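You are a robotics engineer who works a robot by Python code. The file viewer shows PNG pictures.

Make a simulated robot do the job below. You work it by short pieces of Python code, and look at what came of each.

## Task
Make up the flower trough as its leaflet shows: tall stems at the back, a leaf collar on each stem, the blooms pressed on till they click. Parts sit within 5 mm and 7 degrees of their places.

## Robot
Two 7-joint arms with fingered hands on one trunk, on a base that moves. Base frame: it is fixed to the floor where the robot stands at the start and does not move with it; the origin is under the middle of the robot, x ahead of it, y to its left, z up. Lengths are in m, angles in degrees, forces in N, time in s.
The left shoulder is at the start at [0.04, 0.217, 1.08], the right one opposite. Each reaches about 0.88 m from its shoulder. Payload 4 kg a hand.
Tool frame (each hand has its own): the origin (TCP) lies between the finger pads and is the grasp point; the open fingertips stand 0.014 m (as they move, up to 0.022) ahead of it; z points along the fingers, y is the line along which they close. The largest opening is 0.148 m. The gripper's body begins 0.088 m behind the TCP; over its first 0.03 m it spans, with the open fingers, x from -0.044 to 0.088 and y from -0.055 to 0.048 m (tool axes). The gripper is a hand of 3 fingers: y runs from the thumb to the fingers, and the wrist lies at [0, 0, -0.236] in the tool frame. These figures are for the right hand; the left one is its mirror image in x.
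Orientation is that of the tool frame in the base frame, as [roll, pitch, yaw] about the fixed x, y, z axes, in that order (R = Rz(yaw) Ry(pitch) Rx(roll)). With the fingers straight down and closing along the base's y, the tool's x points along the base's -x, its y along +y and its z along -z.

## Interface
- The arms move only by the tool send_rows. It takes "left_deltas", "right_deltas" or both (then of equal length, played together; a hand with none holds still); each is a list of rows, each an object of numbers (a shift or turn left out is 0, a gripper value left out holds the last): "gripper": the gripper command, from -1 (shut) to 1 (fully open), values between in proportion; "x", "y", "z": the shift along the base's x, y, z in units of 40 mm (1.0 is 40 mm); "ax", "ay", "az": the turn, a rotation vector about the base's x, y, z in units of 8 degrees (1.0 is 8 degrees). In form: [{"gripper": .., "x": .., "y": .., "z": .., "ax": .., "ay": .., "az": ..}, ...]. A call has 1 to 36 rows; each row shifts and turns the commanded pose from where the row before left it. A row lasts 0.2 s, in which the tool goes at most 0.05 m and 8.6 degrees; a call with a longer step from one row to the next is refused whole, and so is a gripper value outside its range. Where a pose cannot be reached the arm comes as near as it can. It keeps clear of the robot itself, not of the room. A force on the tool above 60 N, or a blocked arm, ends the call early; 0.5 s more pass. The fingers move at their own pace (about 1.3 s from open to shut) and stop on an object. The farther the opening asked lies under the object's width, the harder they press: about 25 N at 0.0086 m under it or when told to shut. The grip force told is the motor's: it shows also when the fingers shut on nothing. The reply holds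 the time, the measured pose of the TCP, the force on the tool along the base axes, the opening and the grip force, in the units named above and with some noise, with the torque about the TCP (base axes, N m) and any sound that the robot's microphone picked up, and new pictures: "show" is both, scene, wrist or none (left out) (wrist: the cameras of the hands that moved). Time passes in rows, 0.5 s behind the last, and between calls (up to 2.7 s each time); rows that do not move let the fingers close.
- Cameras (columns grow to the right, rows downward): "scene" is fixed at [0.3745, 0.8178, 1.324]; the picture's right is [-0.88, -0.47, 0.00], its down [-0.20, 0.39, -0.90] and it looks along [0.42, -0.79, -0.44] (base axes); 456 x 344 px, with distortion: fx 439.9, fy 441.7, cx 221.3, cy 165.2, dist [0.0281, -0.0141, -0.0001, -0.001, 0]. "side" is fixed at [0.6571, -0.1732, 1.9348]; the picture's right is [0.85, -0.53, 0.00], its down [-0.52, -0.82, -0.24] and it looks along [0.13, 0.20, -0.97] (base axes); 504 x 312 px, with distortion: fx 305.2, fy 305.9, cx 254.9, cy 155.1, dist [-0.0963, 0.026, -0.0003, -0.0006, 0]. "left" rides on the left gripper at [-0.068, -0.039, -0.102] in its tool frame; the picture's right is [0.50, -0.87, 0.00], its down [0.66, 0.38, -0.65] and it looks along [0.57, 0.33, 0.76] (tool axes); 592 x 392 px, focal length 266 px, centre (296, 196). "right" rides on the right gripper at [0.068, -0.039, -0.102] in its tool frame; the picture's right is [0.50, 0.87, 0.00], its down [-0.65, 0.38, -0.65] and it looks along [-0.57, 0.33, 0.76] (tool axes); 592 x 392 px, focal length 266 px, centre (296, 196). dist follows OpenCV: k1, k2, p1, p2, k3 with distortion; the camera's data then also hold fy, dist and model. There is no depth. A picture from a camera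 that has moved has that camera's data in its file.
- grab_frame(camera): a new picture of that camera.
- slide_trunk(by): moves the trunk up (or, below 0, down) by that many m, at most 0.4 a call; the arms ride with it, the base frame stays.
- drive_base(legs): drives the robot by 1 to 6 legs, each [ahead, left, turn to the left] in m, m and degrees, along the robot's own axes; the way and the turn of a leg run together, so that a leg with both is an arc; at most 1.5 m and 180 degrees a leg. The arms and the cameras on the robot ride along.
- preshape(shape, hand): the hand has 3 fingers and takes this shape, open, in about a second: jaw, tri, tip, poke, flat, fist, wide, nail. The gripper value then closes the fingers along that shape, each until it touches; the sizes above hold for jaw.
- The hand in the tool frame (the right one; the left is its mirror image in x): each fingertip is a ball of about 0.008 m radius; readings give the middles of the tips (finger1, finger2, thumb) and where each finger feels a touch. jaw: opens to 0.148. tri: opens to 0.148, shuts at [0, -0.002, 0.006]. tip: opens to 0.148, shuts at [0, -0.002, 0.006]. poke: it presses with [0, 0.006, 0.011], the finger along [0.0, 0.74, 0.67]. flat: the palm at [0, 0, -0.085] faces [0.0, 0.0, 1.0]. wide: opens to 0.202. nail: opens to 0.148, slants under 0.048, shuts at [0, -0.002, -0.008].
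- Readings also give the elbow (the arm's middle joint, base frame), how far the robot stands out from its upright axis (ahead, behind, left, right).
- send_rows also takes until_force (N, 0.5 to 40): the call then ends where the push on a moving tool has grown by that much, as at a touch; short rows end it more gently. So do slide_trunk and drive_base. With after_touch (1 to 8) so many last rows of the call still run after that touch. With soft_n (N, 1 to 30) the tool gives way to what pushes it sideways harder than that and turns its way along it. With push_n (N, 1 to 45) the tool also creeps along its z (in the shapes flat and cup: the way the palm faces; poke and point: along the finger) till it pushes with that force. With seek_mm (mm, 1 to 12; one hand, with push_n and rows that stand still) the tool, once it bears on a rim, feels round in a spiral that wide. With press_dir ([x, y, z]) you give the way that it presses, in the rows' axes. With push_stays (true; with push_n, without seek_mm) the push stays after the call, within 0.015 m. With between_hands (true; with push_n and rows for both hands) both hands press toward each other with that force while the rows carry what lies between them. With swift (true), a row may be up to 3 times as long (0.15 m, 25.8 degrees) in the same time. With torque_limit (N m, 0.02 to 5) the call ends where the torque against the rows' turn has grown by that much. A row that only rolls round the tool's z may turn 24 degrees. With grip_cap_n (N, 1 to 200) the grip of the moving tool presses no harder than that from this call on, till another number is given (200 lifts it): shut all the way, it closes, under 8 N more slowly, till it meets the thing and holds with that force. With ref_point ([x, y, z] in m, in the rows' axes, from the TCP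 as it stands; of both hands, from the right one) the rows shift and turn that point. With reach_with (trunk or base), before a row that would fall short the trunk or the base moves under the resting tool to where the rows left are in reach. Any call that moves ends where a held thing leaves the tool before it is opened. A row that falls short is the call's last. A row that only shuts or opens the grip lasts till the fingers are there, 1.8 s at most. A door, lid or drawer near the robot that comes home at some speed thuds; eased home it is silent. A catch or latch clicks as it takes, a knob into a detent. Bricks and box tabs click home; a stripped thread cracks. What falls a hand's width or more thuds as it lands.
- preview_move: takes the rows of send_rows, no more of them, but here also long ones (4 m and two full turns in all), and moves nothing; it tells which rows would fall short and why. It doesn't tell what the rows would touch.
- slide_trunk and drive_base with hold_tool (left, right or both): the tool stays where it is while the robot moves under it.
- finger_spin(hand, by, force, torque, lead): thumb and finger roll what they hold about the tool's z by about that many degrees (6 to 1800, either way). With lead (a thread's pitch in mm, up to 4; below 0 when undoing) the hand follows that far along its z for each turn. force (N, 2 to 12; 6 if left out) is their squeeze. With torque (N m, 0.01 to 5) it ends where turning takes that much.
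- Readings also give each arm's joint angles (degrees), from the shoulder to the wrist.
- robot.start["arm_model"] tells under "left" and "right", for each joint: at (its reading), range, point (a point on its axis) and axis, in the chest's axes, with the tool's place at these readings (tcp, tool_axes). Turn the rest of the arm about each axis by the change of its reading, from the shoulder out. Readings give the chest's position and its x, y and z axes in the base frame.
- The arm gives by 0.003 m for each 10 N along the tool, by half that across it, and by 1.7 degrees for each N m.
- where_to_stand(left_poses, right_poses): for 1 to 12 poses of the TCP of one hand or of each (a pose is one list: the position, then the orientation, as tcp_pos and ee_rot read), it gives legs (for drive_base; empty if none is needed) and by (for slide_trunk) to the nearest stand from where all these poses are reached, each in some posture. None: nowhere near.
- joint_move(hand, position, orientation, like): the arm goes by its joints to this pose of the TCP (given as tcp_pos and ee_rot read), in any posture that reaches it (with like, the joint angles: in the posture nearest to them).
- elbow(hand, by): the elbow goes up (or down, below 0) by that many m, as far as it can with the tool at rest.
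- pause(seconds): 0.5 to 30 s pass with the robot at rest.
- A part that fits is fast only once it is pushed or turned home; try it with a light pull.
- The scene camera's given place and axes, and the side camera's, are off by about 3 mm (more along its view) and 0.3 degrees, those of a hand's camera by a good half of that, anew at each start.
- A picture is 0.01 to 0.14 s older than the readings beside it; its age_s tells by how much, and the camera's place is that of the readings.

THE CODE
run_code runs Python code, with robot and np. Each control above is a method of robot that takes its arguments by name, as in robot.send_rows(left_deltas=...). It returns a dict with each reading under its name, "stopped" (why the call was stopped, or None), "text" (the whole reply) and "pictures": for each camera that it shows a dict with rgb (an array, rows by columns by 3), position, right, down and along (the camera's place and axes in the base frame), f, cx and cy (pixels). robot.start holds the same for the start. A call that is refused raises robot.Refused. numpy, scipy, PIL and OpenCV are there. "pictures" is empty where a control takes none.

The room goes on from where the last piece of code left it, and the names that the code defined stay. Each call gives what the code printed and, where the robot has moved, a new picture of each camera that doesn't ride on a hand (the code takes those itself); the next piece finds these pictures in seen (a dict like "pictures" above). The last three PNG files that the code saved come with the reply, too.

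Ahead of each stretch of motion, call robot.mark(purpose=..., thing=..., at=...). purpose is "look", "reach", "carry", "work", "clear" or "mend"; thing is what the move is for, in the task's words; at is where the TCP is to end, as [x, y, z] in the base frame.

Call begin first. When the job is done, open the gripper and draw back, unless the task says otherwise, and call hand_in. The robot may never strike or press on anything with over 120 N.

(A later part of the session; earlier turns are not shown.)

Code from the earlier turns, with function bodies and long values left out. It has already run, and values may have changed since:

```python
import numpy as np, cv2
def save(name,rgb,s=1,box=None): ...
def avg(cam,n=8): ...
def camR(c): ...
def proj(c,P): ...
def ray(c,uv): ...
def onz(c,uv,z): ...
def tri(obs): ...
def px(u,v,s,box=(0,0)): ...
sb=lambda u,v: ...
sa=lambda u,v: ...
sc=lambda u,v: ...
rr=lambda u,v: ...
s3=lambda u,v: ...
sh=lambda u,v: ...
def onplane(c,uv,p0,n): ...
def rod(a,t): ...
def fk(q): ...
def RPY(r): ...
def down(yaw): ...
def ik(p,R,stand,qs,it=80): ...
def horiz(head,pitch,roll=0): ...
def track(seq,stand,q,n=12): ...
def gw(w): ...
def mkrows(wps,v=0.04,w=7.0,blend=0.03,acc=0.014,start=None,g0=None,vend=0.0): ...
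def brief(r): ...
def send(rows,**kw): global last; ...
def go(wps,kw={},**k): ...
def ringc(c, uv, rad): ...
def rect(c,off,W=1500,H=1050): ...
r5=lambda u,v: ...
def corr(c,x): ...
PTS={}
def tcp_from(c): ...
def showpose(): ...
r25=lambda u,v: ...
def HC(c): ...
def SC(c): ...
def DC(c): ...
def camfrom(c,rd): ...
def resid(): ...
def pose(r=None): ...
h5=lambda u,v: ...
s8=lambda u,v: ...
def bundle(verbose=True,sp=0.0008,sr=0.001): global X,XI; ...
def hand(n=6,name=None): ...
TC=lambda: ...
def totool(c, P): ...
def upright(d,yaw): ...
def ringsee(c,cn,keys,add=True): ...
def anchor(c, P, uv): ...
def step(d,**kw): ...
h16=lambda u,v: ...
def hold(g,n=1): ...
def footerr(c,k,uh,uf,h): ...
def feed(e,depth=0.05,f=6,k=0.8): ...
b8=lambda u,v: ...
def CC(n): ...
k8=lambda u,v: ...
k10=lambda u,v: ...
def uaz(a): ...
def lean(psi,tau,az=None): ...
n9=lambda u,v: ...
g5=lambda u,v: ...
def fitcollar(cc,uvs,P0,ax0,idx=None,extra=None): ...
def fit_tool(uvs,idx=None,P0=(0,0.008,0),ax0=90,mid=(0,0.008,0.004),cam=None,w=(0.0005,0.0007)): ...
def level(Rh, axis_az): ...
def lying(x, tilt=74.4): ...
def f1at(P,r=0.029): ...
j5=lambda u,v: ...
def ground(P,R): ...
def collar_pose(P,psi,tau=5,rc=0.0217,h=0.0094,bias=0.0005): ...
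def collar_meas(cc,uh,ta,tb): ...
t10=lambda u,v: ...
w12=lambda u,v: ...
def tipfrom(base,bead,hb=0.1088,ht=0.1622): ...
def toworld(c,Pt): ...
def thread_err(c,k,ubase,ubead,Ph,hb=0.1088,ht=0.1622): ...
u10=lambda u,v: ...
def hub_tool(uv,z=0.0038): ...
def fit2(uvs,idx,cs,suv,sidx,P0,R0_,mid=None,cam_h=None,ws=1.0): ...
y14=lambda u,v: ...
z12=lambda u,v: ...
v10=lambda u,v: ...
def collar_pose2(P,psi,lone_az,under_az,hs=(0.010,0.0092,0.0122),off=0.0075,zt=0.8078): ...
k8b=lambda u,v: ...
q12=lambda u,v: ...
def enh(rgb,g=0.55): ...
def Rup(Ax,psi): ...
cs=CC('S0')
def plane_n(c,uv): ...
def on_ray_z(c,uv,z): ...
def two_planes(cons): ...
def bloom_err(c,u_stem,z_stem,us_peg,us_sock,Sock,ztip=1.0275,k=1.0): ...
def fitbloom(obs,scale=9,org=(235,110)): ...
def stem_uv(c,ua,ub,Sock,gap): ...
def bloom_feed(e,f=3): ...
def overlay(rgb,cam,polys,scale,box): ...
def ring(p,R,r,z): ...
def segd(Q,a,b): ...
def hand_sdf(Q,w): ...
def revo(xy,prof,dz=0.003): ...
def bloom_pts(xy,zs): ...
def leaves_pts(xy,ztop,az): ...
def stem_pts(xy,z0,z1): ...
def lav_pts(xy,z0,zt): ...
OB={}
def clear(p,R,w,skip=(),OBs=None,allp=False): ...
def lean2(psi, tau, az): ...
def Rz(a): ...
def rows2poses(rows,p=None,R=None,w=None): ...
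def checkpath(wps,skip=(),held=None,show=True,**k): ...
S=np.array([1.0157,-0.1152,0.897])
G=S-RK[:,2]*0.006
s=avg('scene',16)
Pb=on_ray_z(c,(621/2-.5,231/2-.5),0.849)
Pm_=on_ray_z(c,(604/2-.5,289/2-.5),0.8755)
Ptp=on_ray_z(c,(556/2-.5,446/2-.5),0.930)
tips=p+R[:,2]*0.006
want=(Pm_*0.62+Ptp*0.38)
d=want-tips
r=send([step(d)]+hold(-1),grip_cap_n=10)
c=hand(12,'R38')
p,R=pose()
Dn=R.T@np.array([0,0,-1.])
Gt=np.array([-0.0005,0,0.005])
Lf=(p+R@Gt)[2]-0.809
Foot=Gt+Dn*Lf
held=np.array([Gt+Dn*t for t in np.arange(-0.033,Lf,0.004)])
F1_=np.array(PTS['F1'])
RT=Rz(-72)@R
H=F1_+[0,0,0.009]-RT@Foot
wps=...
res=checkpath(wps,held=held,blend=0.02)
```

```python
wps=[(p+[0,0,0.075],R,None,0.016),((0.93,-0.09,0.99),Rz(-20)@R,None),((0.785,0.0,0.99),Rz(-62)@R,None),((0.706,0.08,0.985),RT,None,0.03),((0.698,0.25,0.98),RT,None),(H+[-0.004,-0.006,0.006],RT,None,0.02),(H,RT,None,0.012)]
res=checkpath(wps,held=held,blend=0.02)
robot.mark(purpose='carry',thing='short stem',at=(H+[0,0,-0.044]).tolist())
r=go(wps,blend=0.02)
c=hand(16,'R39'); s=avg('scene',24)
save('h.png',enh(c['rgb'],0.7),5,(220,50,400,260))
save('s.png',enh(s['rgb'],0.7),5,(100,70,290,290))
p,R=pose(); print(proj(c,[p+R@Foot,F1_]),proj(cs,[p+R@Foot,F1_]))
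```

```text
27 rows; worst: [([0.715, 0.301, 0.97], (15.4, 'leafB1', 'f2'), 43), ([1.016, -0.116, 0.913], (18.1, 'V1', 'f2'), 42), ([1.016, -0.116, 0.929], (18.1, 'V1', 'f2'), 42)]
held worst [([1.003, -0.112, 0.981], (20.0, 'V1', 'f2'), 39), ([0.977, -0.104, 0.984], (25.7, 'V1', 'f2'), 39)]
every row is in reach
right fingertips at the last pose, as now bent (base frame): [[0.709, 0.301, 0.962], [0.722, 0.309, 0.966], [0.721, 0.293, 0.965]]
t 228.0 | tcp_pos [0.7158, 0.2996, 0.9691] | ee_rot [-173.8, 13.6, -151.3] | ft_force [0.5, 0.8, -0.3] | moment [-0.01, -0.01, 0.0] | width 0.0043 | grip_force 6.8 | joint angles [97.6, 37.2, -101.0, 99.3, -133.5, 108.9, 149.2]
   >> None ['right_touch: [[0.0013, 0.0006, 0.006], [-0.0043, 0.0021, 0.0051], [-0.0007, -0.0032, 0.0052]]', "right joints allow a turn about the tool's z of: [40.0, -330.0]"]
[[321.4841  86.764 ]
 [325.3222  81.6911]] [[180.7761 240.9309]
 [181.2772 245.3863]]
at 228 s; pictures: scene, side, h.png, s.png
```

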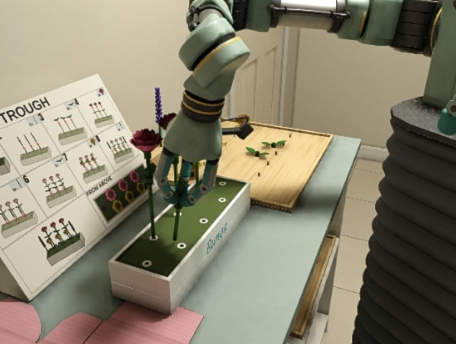

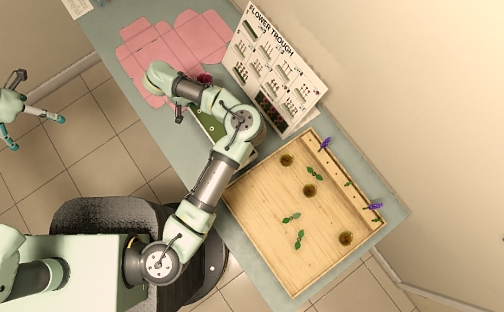

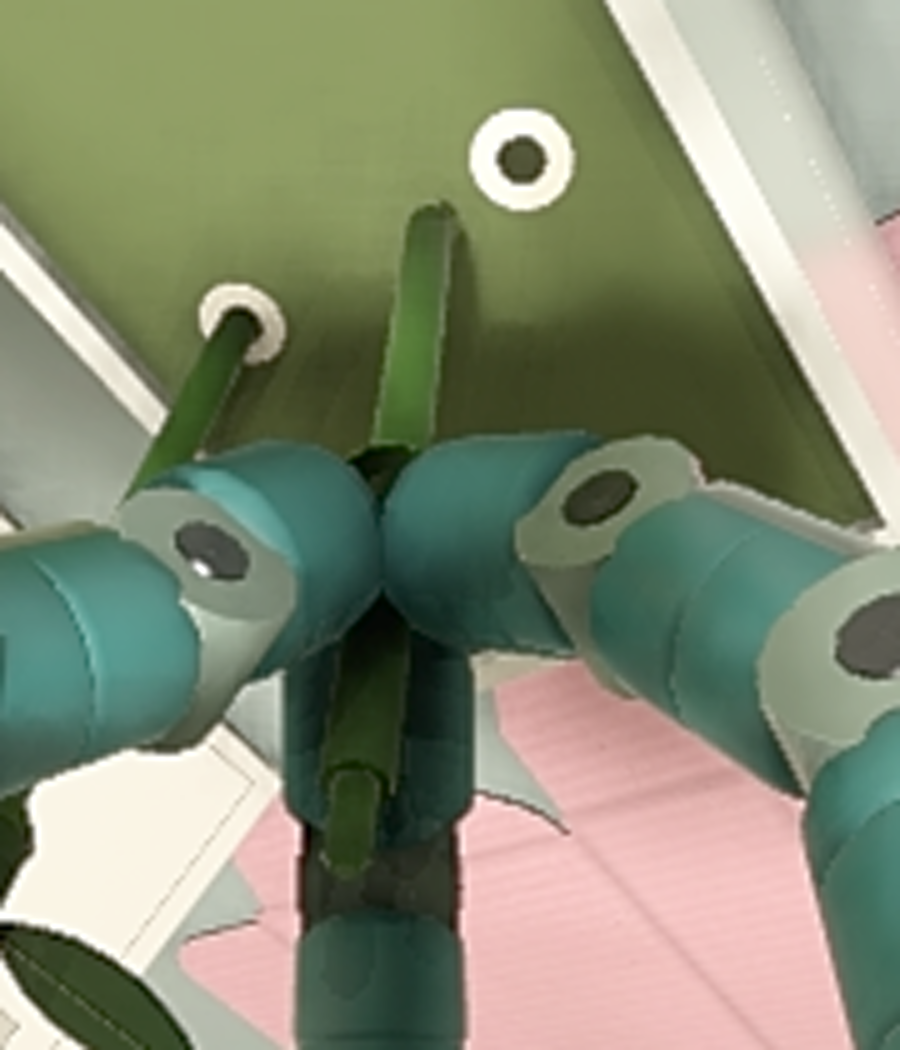

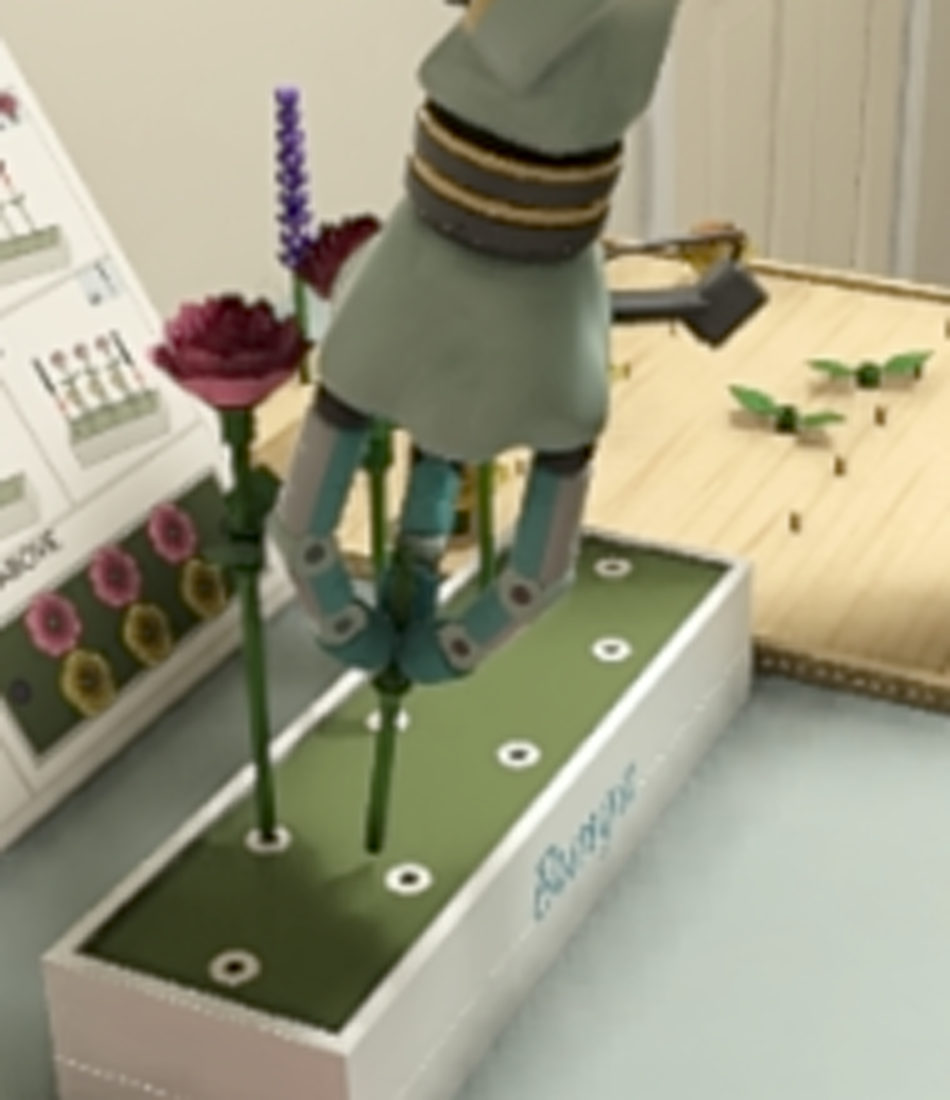

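```python
c2=hand(16,'R39'); s2=avg('scene',24)
save('h.png',np.hstack([enh(c['rgb'],0.7)[60:150,280:345],enh(c2['rgb'],0.7)[60:150,280:345]]),9)
save('s.png',enh(s2['rgb'],0.7),14,(155,195,205,260))
ft,res_=tri([(c2,px(432,222,5,(220,50))),(cs,px(374,849,5,(100,70)))]); print(ft,res_)
p,R=pose(); g_=p+R@Gt; d=ft-g_; print(d,np.linalg.norm(d),np.degrees(np.arccos(-d[2]/np.linalg.norm(d))), R.T@d/np.linalg.norm(d))
```

```text
[0.731  0.3001 0.8725] [ 0.0699 -0.0659 -0.1984 -0.1196]
[ 0.0135  0.0001 -0.0919] 0.09283634887676058 8.35160232308038 [0.1082 0.039  0.9934]
at 228 s; pictures: h.png, s.png
```

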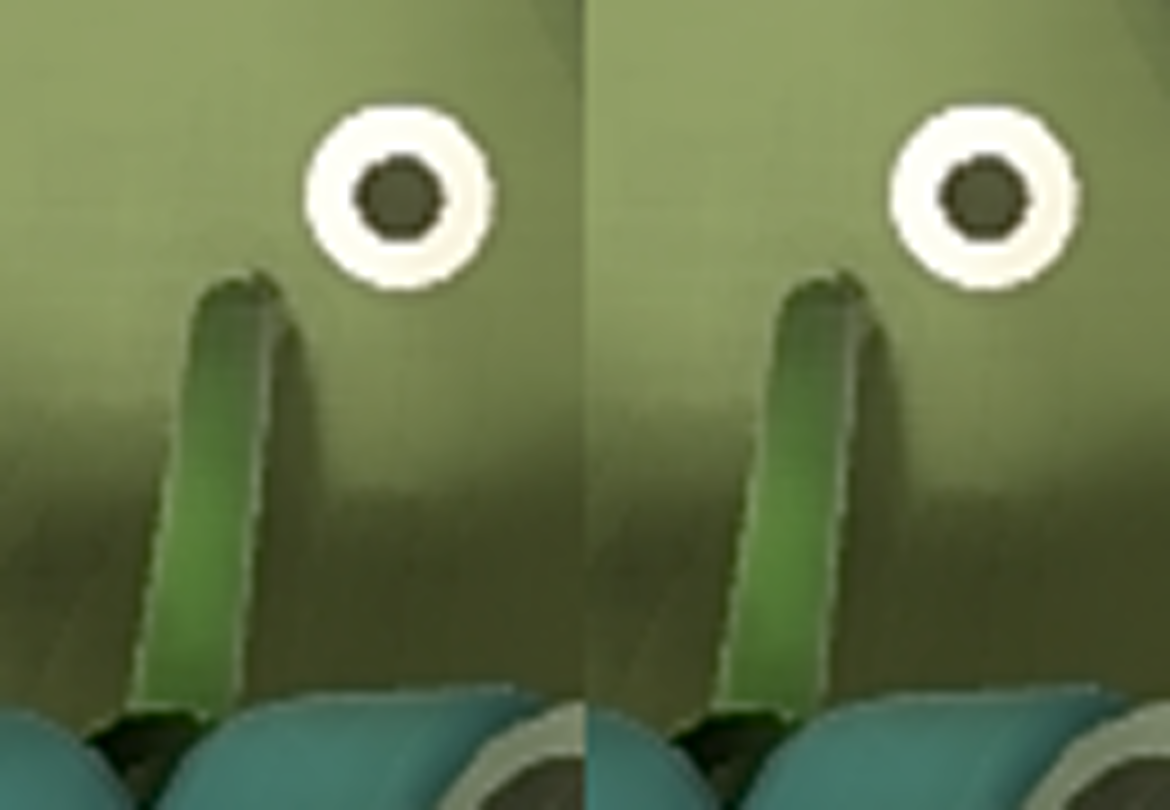

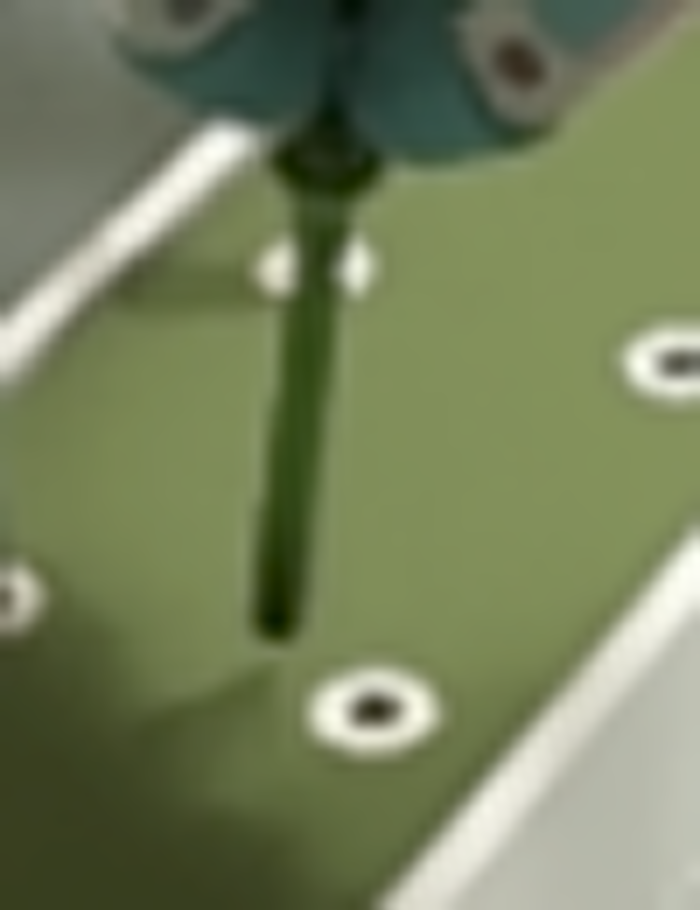

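```python
def z9(u,v,o=(280,60)): return px(u,v,9,o)
def foot_vs_hole(c,uh_foot,uh_hole,us_foot,us_hole):
    ft,r1=tri([(c,uh_foot),(cs,us_foot)]); ho,r2=tri([(c,uh_hole),(cs,us_hole)])
    print('foot',ft,np.round(r1,1),'hole',ho,np.round(r2,1)); return ho-ft,ft
e,ft=foot_vs_hole(c2,z9(232,316),z9(399,197),px(275,627,14,(155,195)),px(374,710,14,(155,195)))
print(e)
p,R=pose(); sd=(ft-(p+R@Gt)); sd/=np.linalg.norm(sd)
d=e-sd*0.0025
r=send([step(d*0.45),step(d*0.4),step(d*0.15)])
c=hand(16,'R40'); s=avg('scene',24)
save('h.png',enh(c['rgb'],0.7),12,(275,60,345,150))
save('s.png',enh(s['rgb'],0.7),14,(155,195,205,260))
```

```text
foot [0.7316 0.3002 0.8727] [ 0.1 -0.1 -0.3 -0.2] hole [0.7172 0.3004 0.8653] [ 0.1 -0.1 -0.2 -0.1]
[-0.0144  0.0002 -0.0075]
t 229.0 | tcp_pos [0.7006, 0.3011, 0.9635] | ee_rot [-173.8, 13.6, -151.4] | ft_force [0.6, 0.6, 0.2] | moment [0.01, 0.02, -0.01] | width 0.0043 | grip_force 6.7 | joint angles [96.8, 36.2, -100.7, 100.8, -134.2, 109.3, 151.6]
   >> None ['right_touch: [[0.002, 0.0022, 0.0062], [-0.0041, 0.0031, 0.0047], [-0.0005, -0.0031, 0.005]]', "right joints allow a turn about the tool's z of: [40.0, -330.0]"]
at 229 s; pictures: scene, side, h.png, s.png
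```

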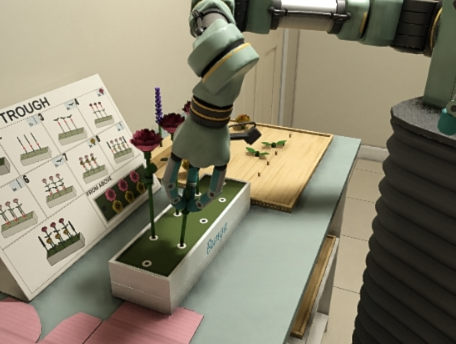

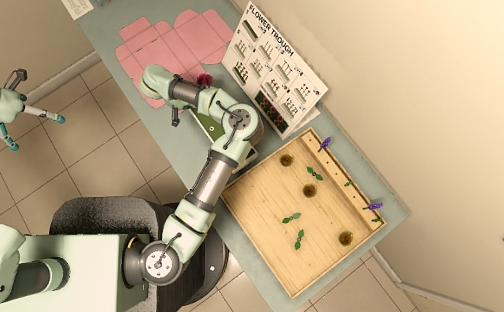

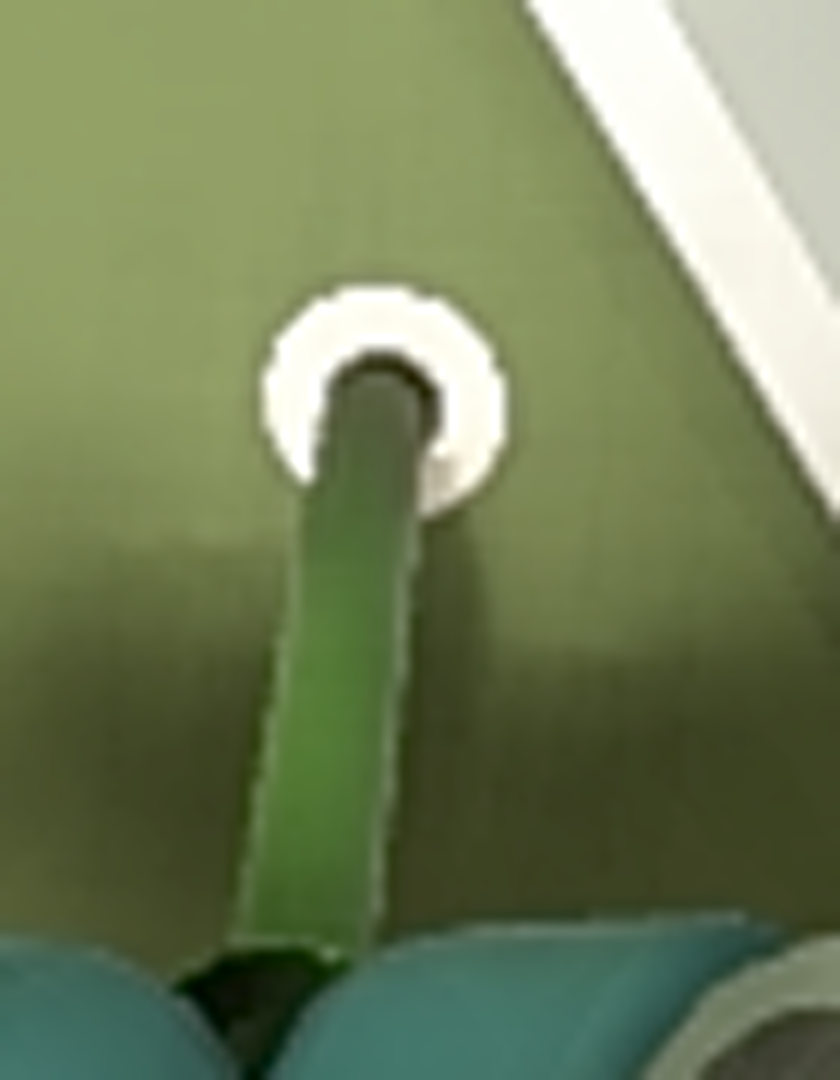

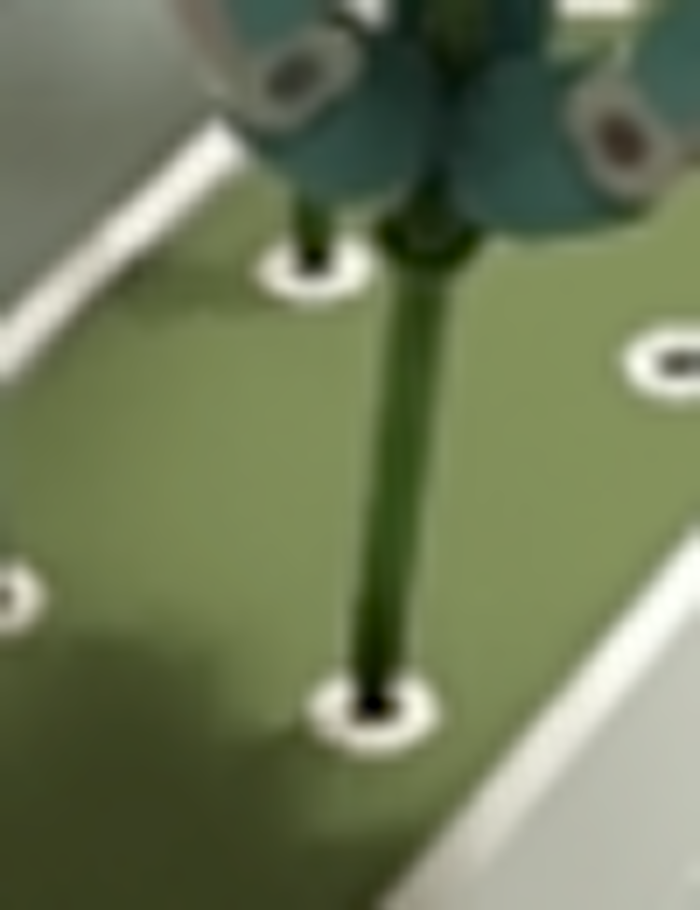

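```python
def slant_feed(corr,sd,h0,L=0.092,f=4):
    rows=[step(np.array(corr)+sd*0.0007)]
    a=(h0+0.0065-0.0007); n=int(np.ceil(a/0.0028))
    rows+=[step(sd*a/n)]*n
    off=np.array([sd[0],sd[1],0])*(L-0.0065)
    rows+=[step(off*0.3+[0,0,-0.0012])]*3+[step(off*0.1+[0,0,-0.003])]+[step([0,0,-0.005])]*6
    return send(rows,until_force=f)
p0,R=pose()
rt_=R@np.array([0.5,0.87,0]); rt_[2]=0
cl=min(clear(p0+[0.013,0,-dz],R,0.004) for dz in (0.011,0.02,0.03,0.038)); print(cl)
robot.mark(purpose='work',thing='short stem',at=(p0+[0.0135,0,-0.037]).tolist())
r=slant_feed(rt_*0.0005,sd,0.002)
print(pose()[0]-p0)
c=hand(16,'R41'); s=avg('scene',16)
save('h.png',enh(c['rgb'],0.7),5,(220,50,400,260))
save('s.png',enh(s['rgb'],0.7),5,(100,70,290,290))
```

```text
(10.4, 'pinkB1', 'palm')
t 232.4 | tcp_pos [0.7148, 0.3018, 0.9265] | ee_rot [-173.8, 13.5, -151.3] | ft_force [-0.2, 1.2, 0.8] | moment [0.01, 0.05, 0.01] | width 0.0054 | grip_force 8.6 | joint angles [92.4, 36.8, -101.0, 98.6, -136.3, 105.6, 151.6]
   >> stopped in row 14 (right hand): the force on the tool changed by as much as was asked; the commanded pose now lies on the row's line, as far along as the tool got ['right_touch: [[0.0026, 0.0008, 0.0074], [-0.0034, 0.0011, 0.0041], [-0.0011, -0.0047, 0.0041]]', "right joints allow a turn about the tool's z of: [40.0, -340.0]", "stopped in row 14 (right hand): the force on the tool changed by as much as was asked; the commanded pose now lies on the row's line, as far along as the tool got"]
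[ 0.0142  0.0007 -0.037 ]
at 232 s; pictures: scene, side, h.png, s.png
```

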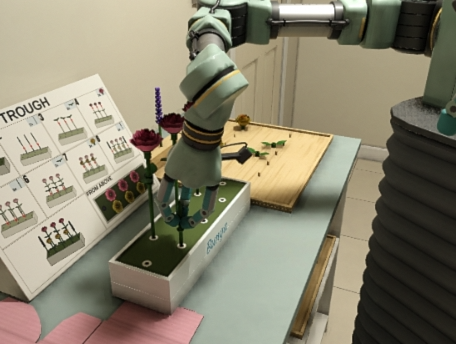

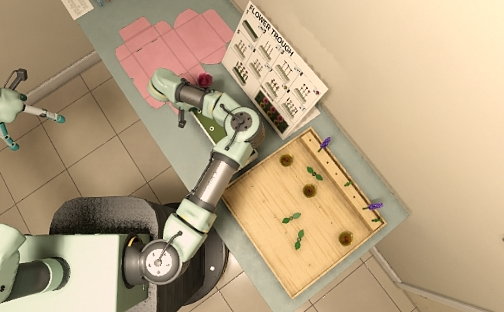

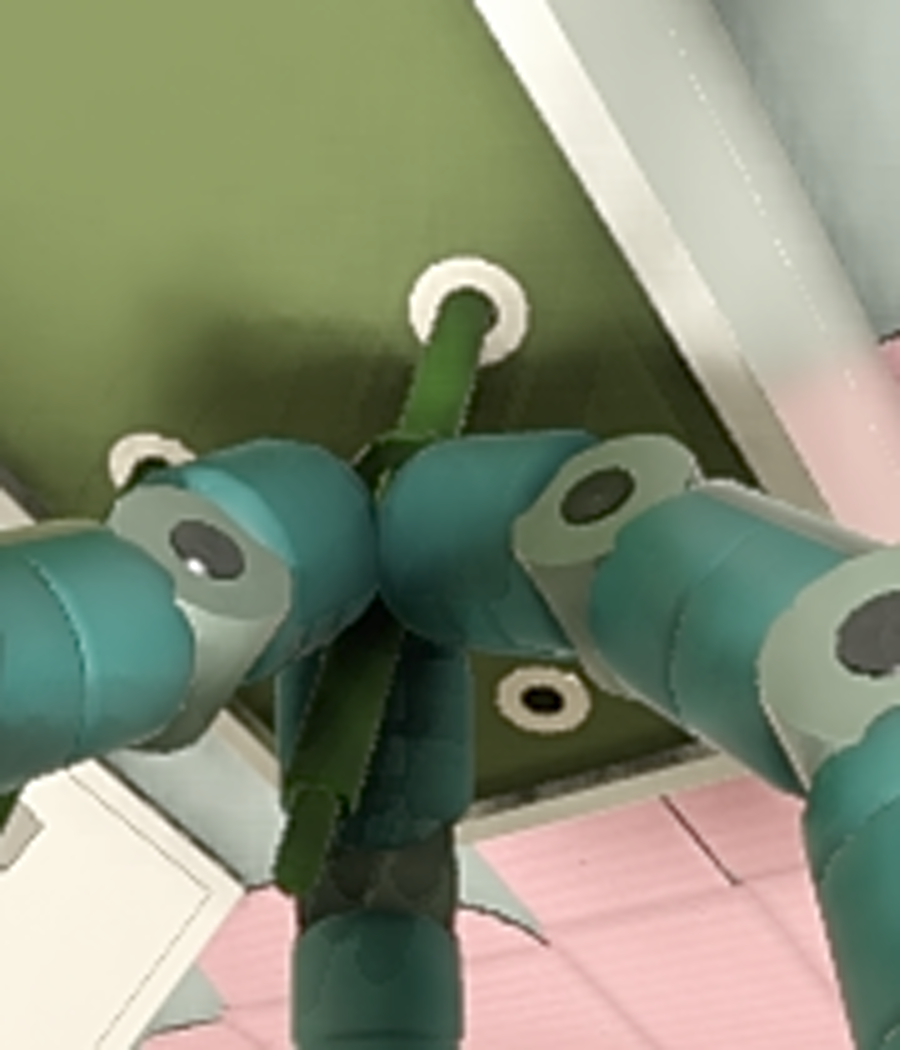

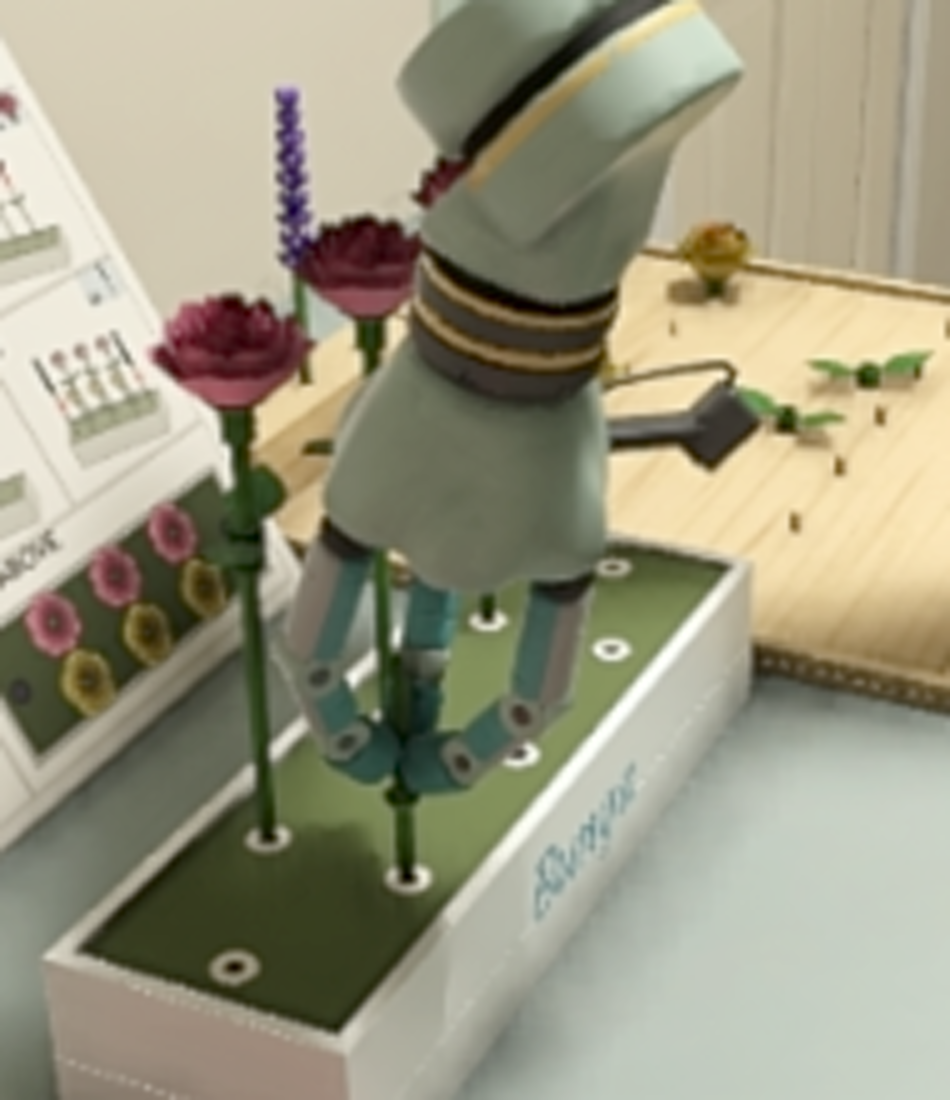

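```python
p,R=pose()
OB['stemF1']=stem_pts(PTS['F1'],0.865,0.954)
robot.mark(purpose='clear',thing='short stem',at=(p+[-0.003,0,0.055]).tolist())
r=send(hold(gw(0.026)))
RT=lean2(208,15,183.5)
S=np.array([1.0228,-0.2192,0.897]); G=S-RT[:,2]*0.006
wps=[(p+[-0.001,0,0.06],RT,None,0.02),((0.698,0.24,0.99),RT,None),((0.706,0.08,0.99),RT,None),((0.80,-0.04,0.99),RT,None),(G+[-0.02,0.01,0.085],RT,gw(0.024)),(G+[0,0,0.055],RT,gw(0.024),0.025),(G,RT,gw(0.024),0.015)]
res=checkpath(wps,blend=0.02); print([x[1][0] for x in res])
```

```text
t 233.6 | tcp_pos [0.7149, 0.3013, 0.9265] | ee_rot [-173.8, 13.6, -151.3] | ft_force [-0.3, 0.5, 0.4] | moment [0.02, 0.02, -0.02] | width 0.0262 | grip_force 0.1 | joint angles [92.4, 36.9, -101.0, 98.6, -136.4, 105.6, 151.7]
   >> None ['right_mean force: [-0.23, -0.07, 0.39]', "right joints allow a turn about the tool's z of: [40.0, -340.0]"]
26 rows; worst: [([1.021, -0.219, 0.926], (6.1, 'S2', 'f1'), 999), ([1.021, -0.219, 0.911], (6.1, 'S2', 'f1'), 999), ([1.021, -0.219, 0.903], (6.1, 'S2', 'f1'), 999)]
every row is in reach
right fingertips at the last pose, as now bent (base frame): [[1.003, -0.219, 0.892], [1.033, -0.202, 0.901], [1.032, -0.238, 0.9]]
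[7.9, 8.0, 8.5, 13.7, 15.6, 22.6, 24.3, 24.9, 26.2, 20.4, 19.9, 37.0, 64.9, 94.5, 126.6, 101.0, 76.8, 63.2, 58.6, 42.9, 28.4, 11.5, 6.2, 6.1, 6.1, 6.1]
at 234 s; pictures: scene, side
```

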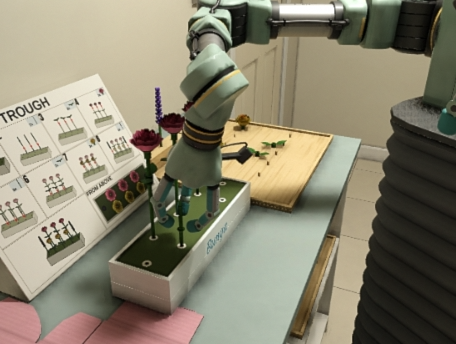

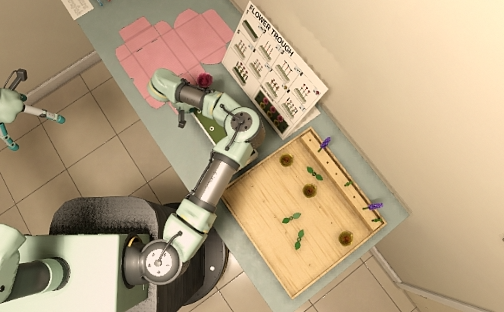

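```python
robot.mark(purpose='reach',thing='short stem',at=G.tolist())
r=go(wps,blend=0.02)
c=hand(12,'R42')
save('h.png',c['rgb'],2)
s=avg('scene',16)
save('s.png',enh(s['rgb'],0.7),5,(100,70,290,290))
p,R=pose()
print(proj(c,[S,PTS['S2b'],[S[0],S[1],0.876],[S[0],S[1],0.931]])*2)
```

```text
t 240.3 | tcp_pos [1.0211, -0.2188, 0.9033] | ee_rot [-173.4, 13.7, -151.1] | ft_force [-0.1, -0.3, 0.5] | moment [-0.01, 0.03, 0.02] | width 0.0243 | grip_force 0.0 | joint angles [114.7, 107.5, -115.7, 83.1, -132.0, 88.9, 74.5]
   >> None ["right joints allow a turn about the tool's z of: [120.0, -250.0]"]
[[589.7873 344.2388]
 [625.08   233.5323]
 [606.3295 291.73  ]
 [554.6425 455.7974]]
at 240 s; pictures: scene, side, h.png, s.png
```

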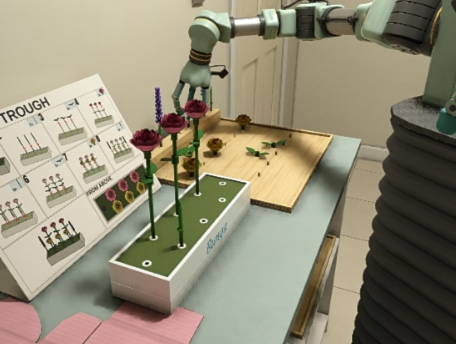

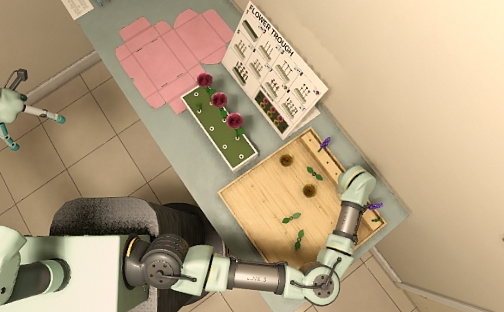

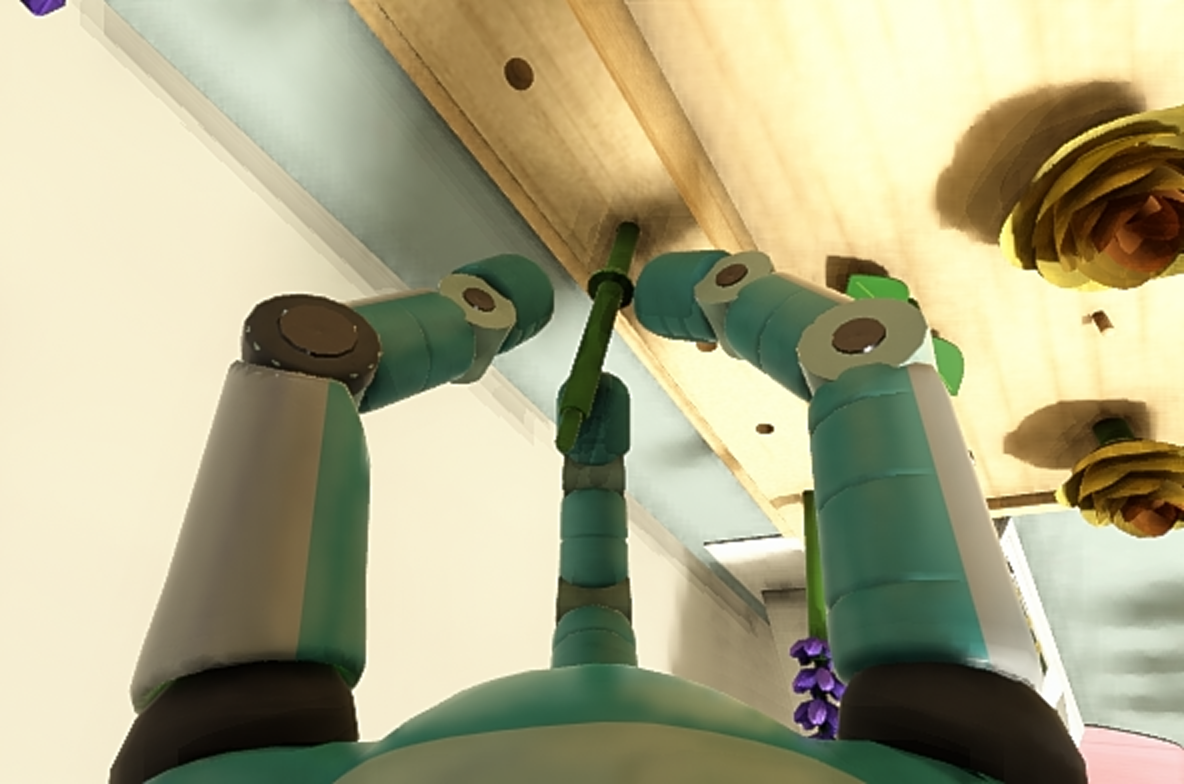

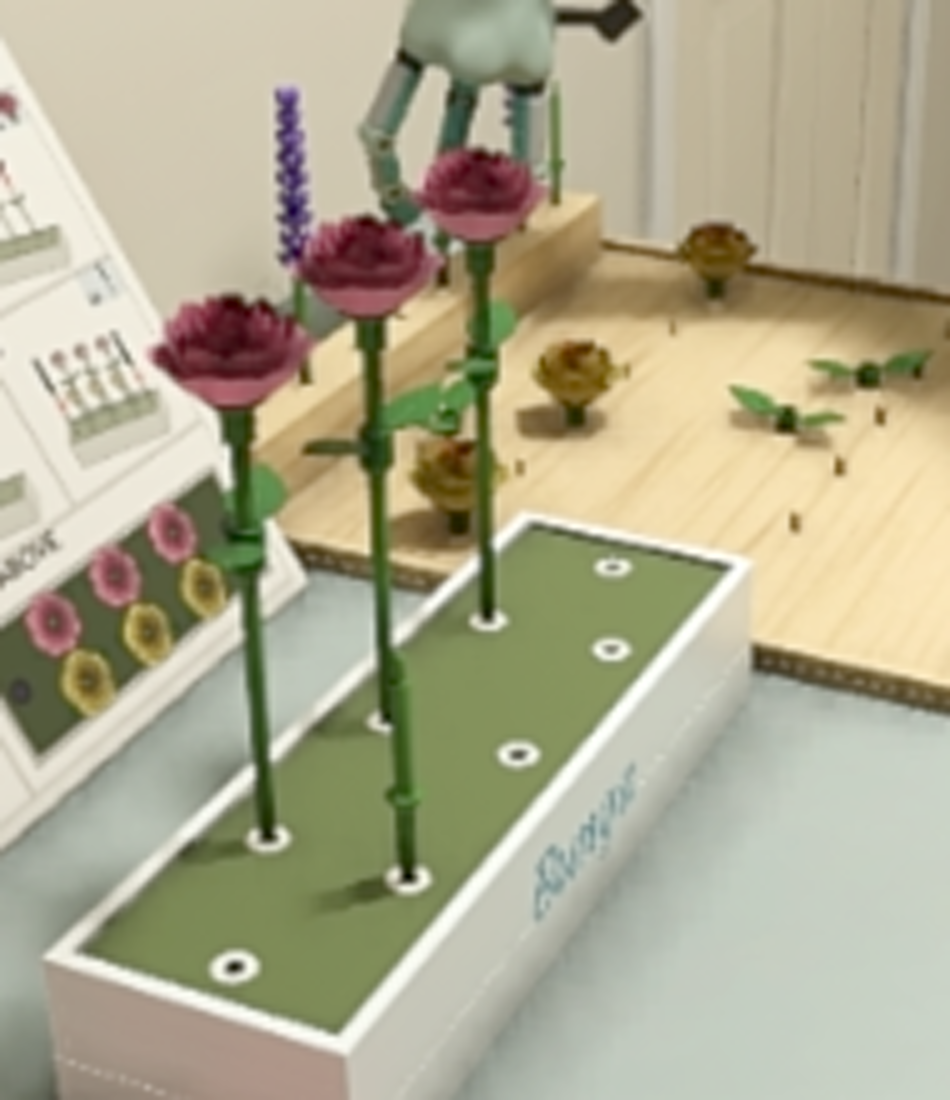

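```python
r=send(hold(-1),grip_cap_n=10)
print(r['right_fingertips'],r['right_touch'])
assert 0.002<r['right_width']<0.009
p,R=pose()
Dn2=np.array([0.1082,0.039,0.9934]); Foot=Gt+Dn2*0.0922
held=np.array([Gt+D_*t for t in np.arange(-0.033,0.092,0.004) for D_ in (Dn,Dn2)])
del OB['S2']
F2_=np.array(PTS['F2']); H=F2_+[0,0,0.007]-R@Foot
wps=[(p+[0,0,0.075],R,None,0.016),((0.93,-0.14,0.99),R,None),((0.785,0.0,0.99),R,None),((0.706,0.08,0.985),R,None,0.03),(H+[-0.003,-0.02,0.012],R,None,0.025),(H,R,None,0.012)]
res=checkpath(wps,held=held,blend=0.02)
assert min(x[1][0] for x in res)>10
robot.mark(purpose='carry',thing='short stem',at=(H+[0.013,0,-0.042]).tolist())
r=go(wps,blend=0.02)
c=hand(16,'R43'); s=avg('scene',24)
save('h.png',enh(c['rgb'],0.7),12,(275,60,345,150))
save('s.png',enh(s['rgb'],0.7),14,(180,170,230,235))
```

```text
t 241.7 | tcp_pos [1.0198, -0.2194, 0.9027] | ee_rot [-173.4, 13.6, -151.1] | ft_force [0.7, -0.3, 1.4] | moment [0.0, 0.0, 0.0] | width 0.0052 | grip_force 9.8 | joint angles [114.7, 107.6, -115.7, 83.1, -132.0, 88.9, 74.6]
   >> None ['right_mean force: [-0.22, -0.17, 0.02]', 'right_touch: [[0.0022, 0.0035, 0.0057], [-0.0052, 0.0036, 0.0034], [-0.0007, -0.0028, 0.0054]]', "right joints allow a turn about the tool's z of: [120.0, -250.0]"]
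[[0.0081, 0.0029, 0.0052], [-0.0099, 0.0061, 0.005], [-0.0001, -0.0088, 0.0049]] [[0.0022, 0.0035, 0.0057], [-0.0052, 0.0036, 0.0034], [-0.0007, -0.0028, 0.0054]]
25 rows; worst: [([0.721, 0.065, 0.986], (22.4, 'pinkB3', 'f2'), 71), ([0.742, 0.044, 0.987], (24.8, 'pinkB3', 'f2'), 72), ([0.707, 0.087, 0.985], (24.8, 'pinkB3', 'f2'), 68)]
held worst [([0.923, -0.133, 0.99], (62.0, 'V1', 'f2'), 44), ([0.952, -0.16, 0.987], (60.7, 'V1', 'f2'), 48)]
every row is in reach
right fingertips at the last pose, as now bent (base frame): [[0.702, 0.216, 0.962], [0.715, 0.226, 0.966], [0.713, 0.209, 0.965]]
t 247.8 | tcp_pos [0.7056, 0.2171, 0.9685] | ee_rot [-173.7, 13.6, -151.2] | ft_force [0.3, -0.6, 0.2] | moment [0.02, 0.02, 0.02] | width 0.0051 | grip_force 9.8 | joint angles [98.3, 47.8, -100.9, 117.9, -136.4, 112.5, 155.1]
   >> None ['right_touch: [[0.0012, 0.0031, 0.0059], [-0.0051, 0.0026, 0.0055], [-0.0011, -0.0016, 0.0048]]', "right joints allow a turn about the tool's z of: [40.0, -340.0]"]
at 248 s; pictures: scene, side, h.png, s.png
```

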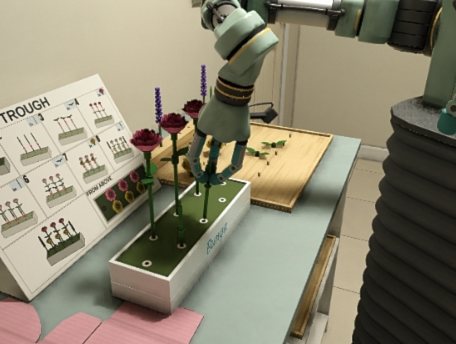

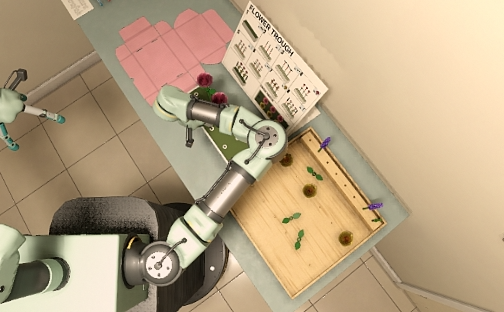

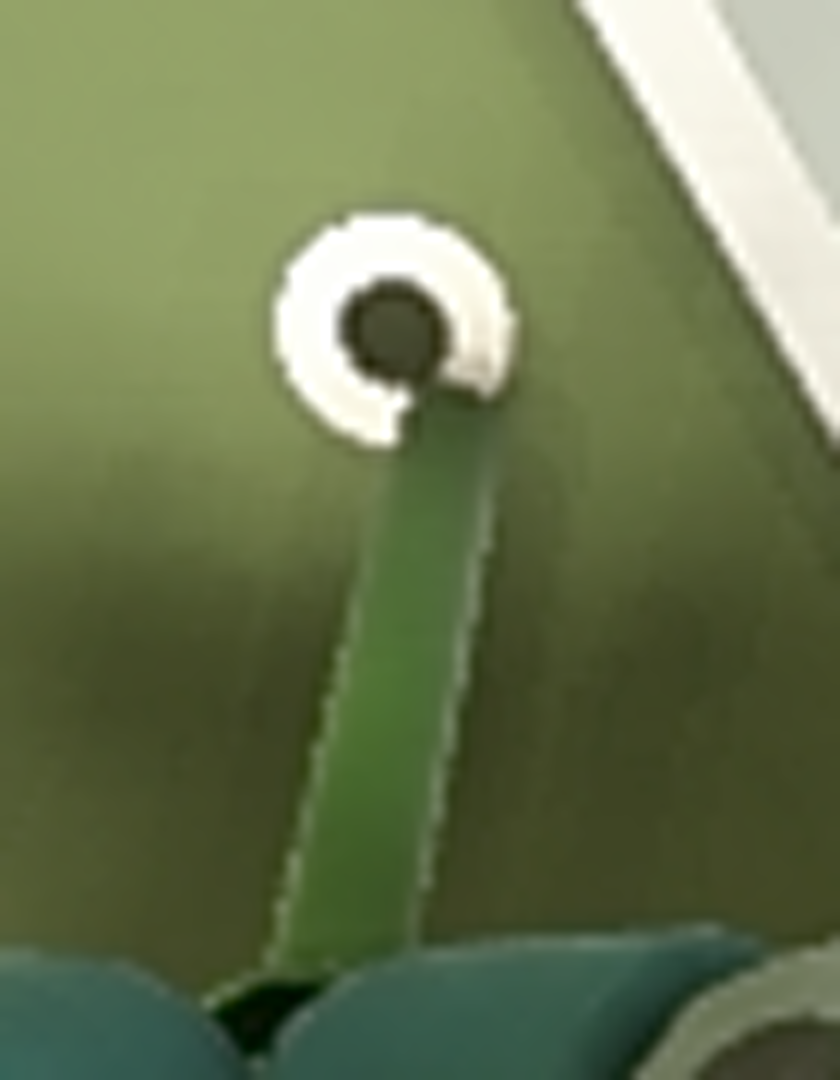

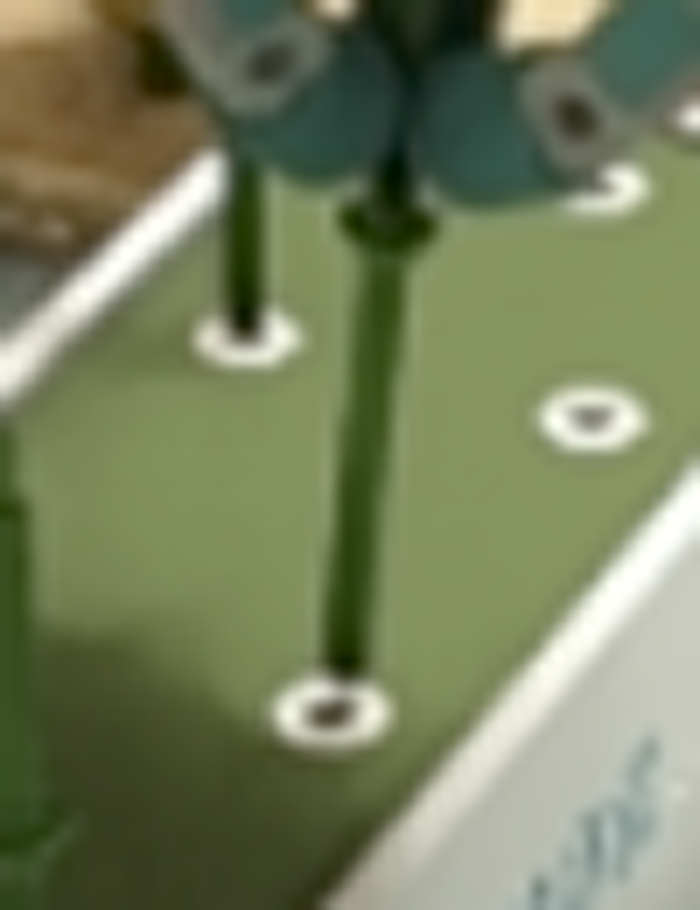

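```python
e,ft=foot_vs_hole(c,px(449,432,12,(275,60)),px(394,329,12,(275,60)),px(344,668,14,(180,170)),px(332,713,14,(180,170)))
print(e)
p,R=pose(); sd=(ft-(p+R@Gt)); print(np.linalg.norm(sd)); sd/=np.linalg.norm(sd); print(sd)
d=e-sd*0.0022
r=send([step(d*0.6),step(d*0.4)])
c=hand(16,'R44'); s=avg('scene',24)
save('h.png',enh(c['rgb'],0.7),12,(275,60,345,150))
save('s.png',enh(s['rgb'],0.7),14,(180,170,230,235))
```

```text
foot [0.7164 0.2193 0.875 ] [-0.2  0.2  0.6  0.4] hole [0.7205 0.2158 0.8648] [-0.2  0.2  0.5  0.3]
[ 0.004  -0.0035 -0.0103]
0.08925427368202331
[ 0.102   0.0216 -0.9946]
t 248.8 | tcp_pos [0.7105, 0.212, 0.961] | ee_rot [-173.6, 13.6, -151.2] | ft_force [0.4, -0.4, 0.1] | moment [-0.03, 0.02, -0.02] | width 0.0048 | grip_force 10.0 | joint angles [97.2, 48.8, -101.2, 118.2, -137.2, 111.5, 155.2]
   >> None ['right_touch: [[0.0012, 0.0026, 0.0064], [-0.0052, 0.0027, 0.0052], [-0.0009, -0.0023, 0.0054]]', "right joints allow a turn about the tool's z of: [40.0, -340.0]"]
at 249 s; pictures: scene, side, h.png, s.png
```

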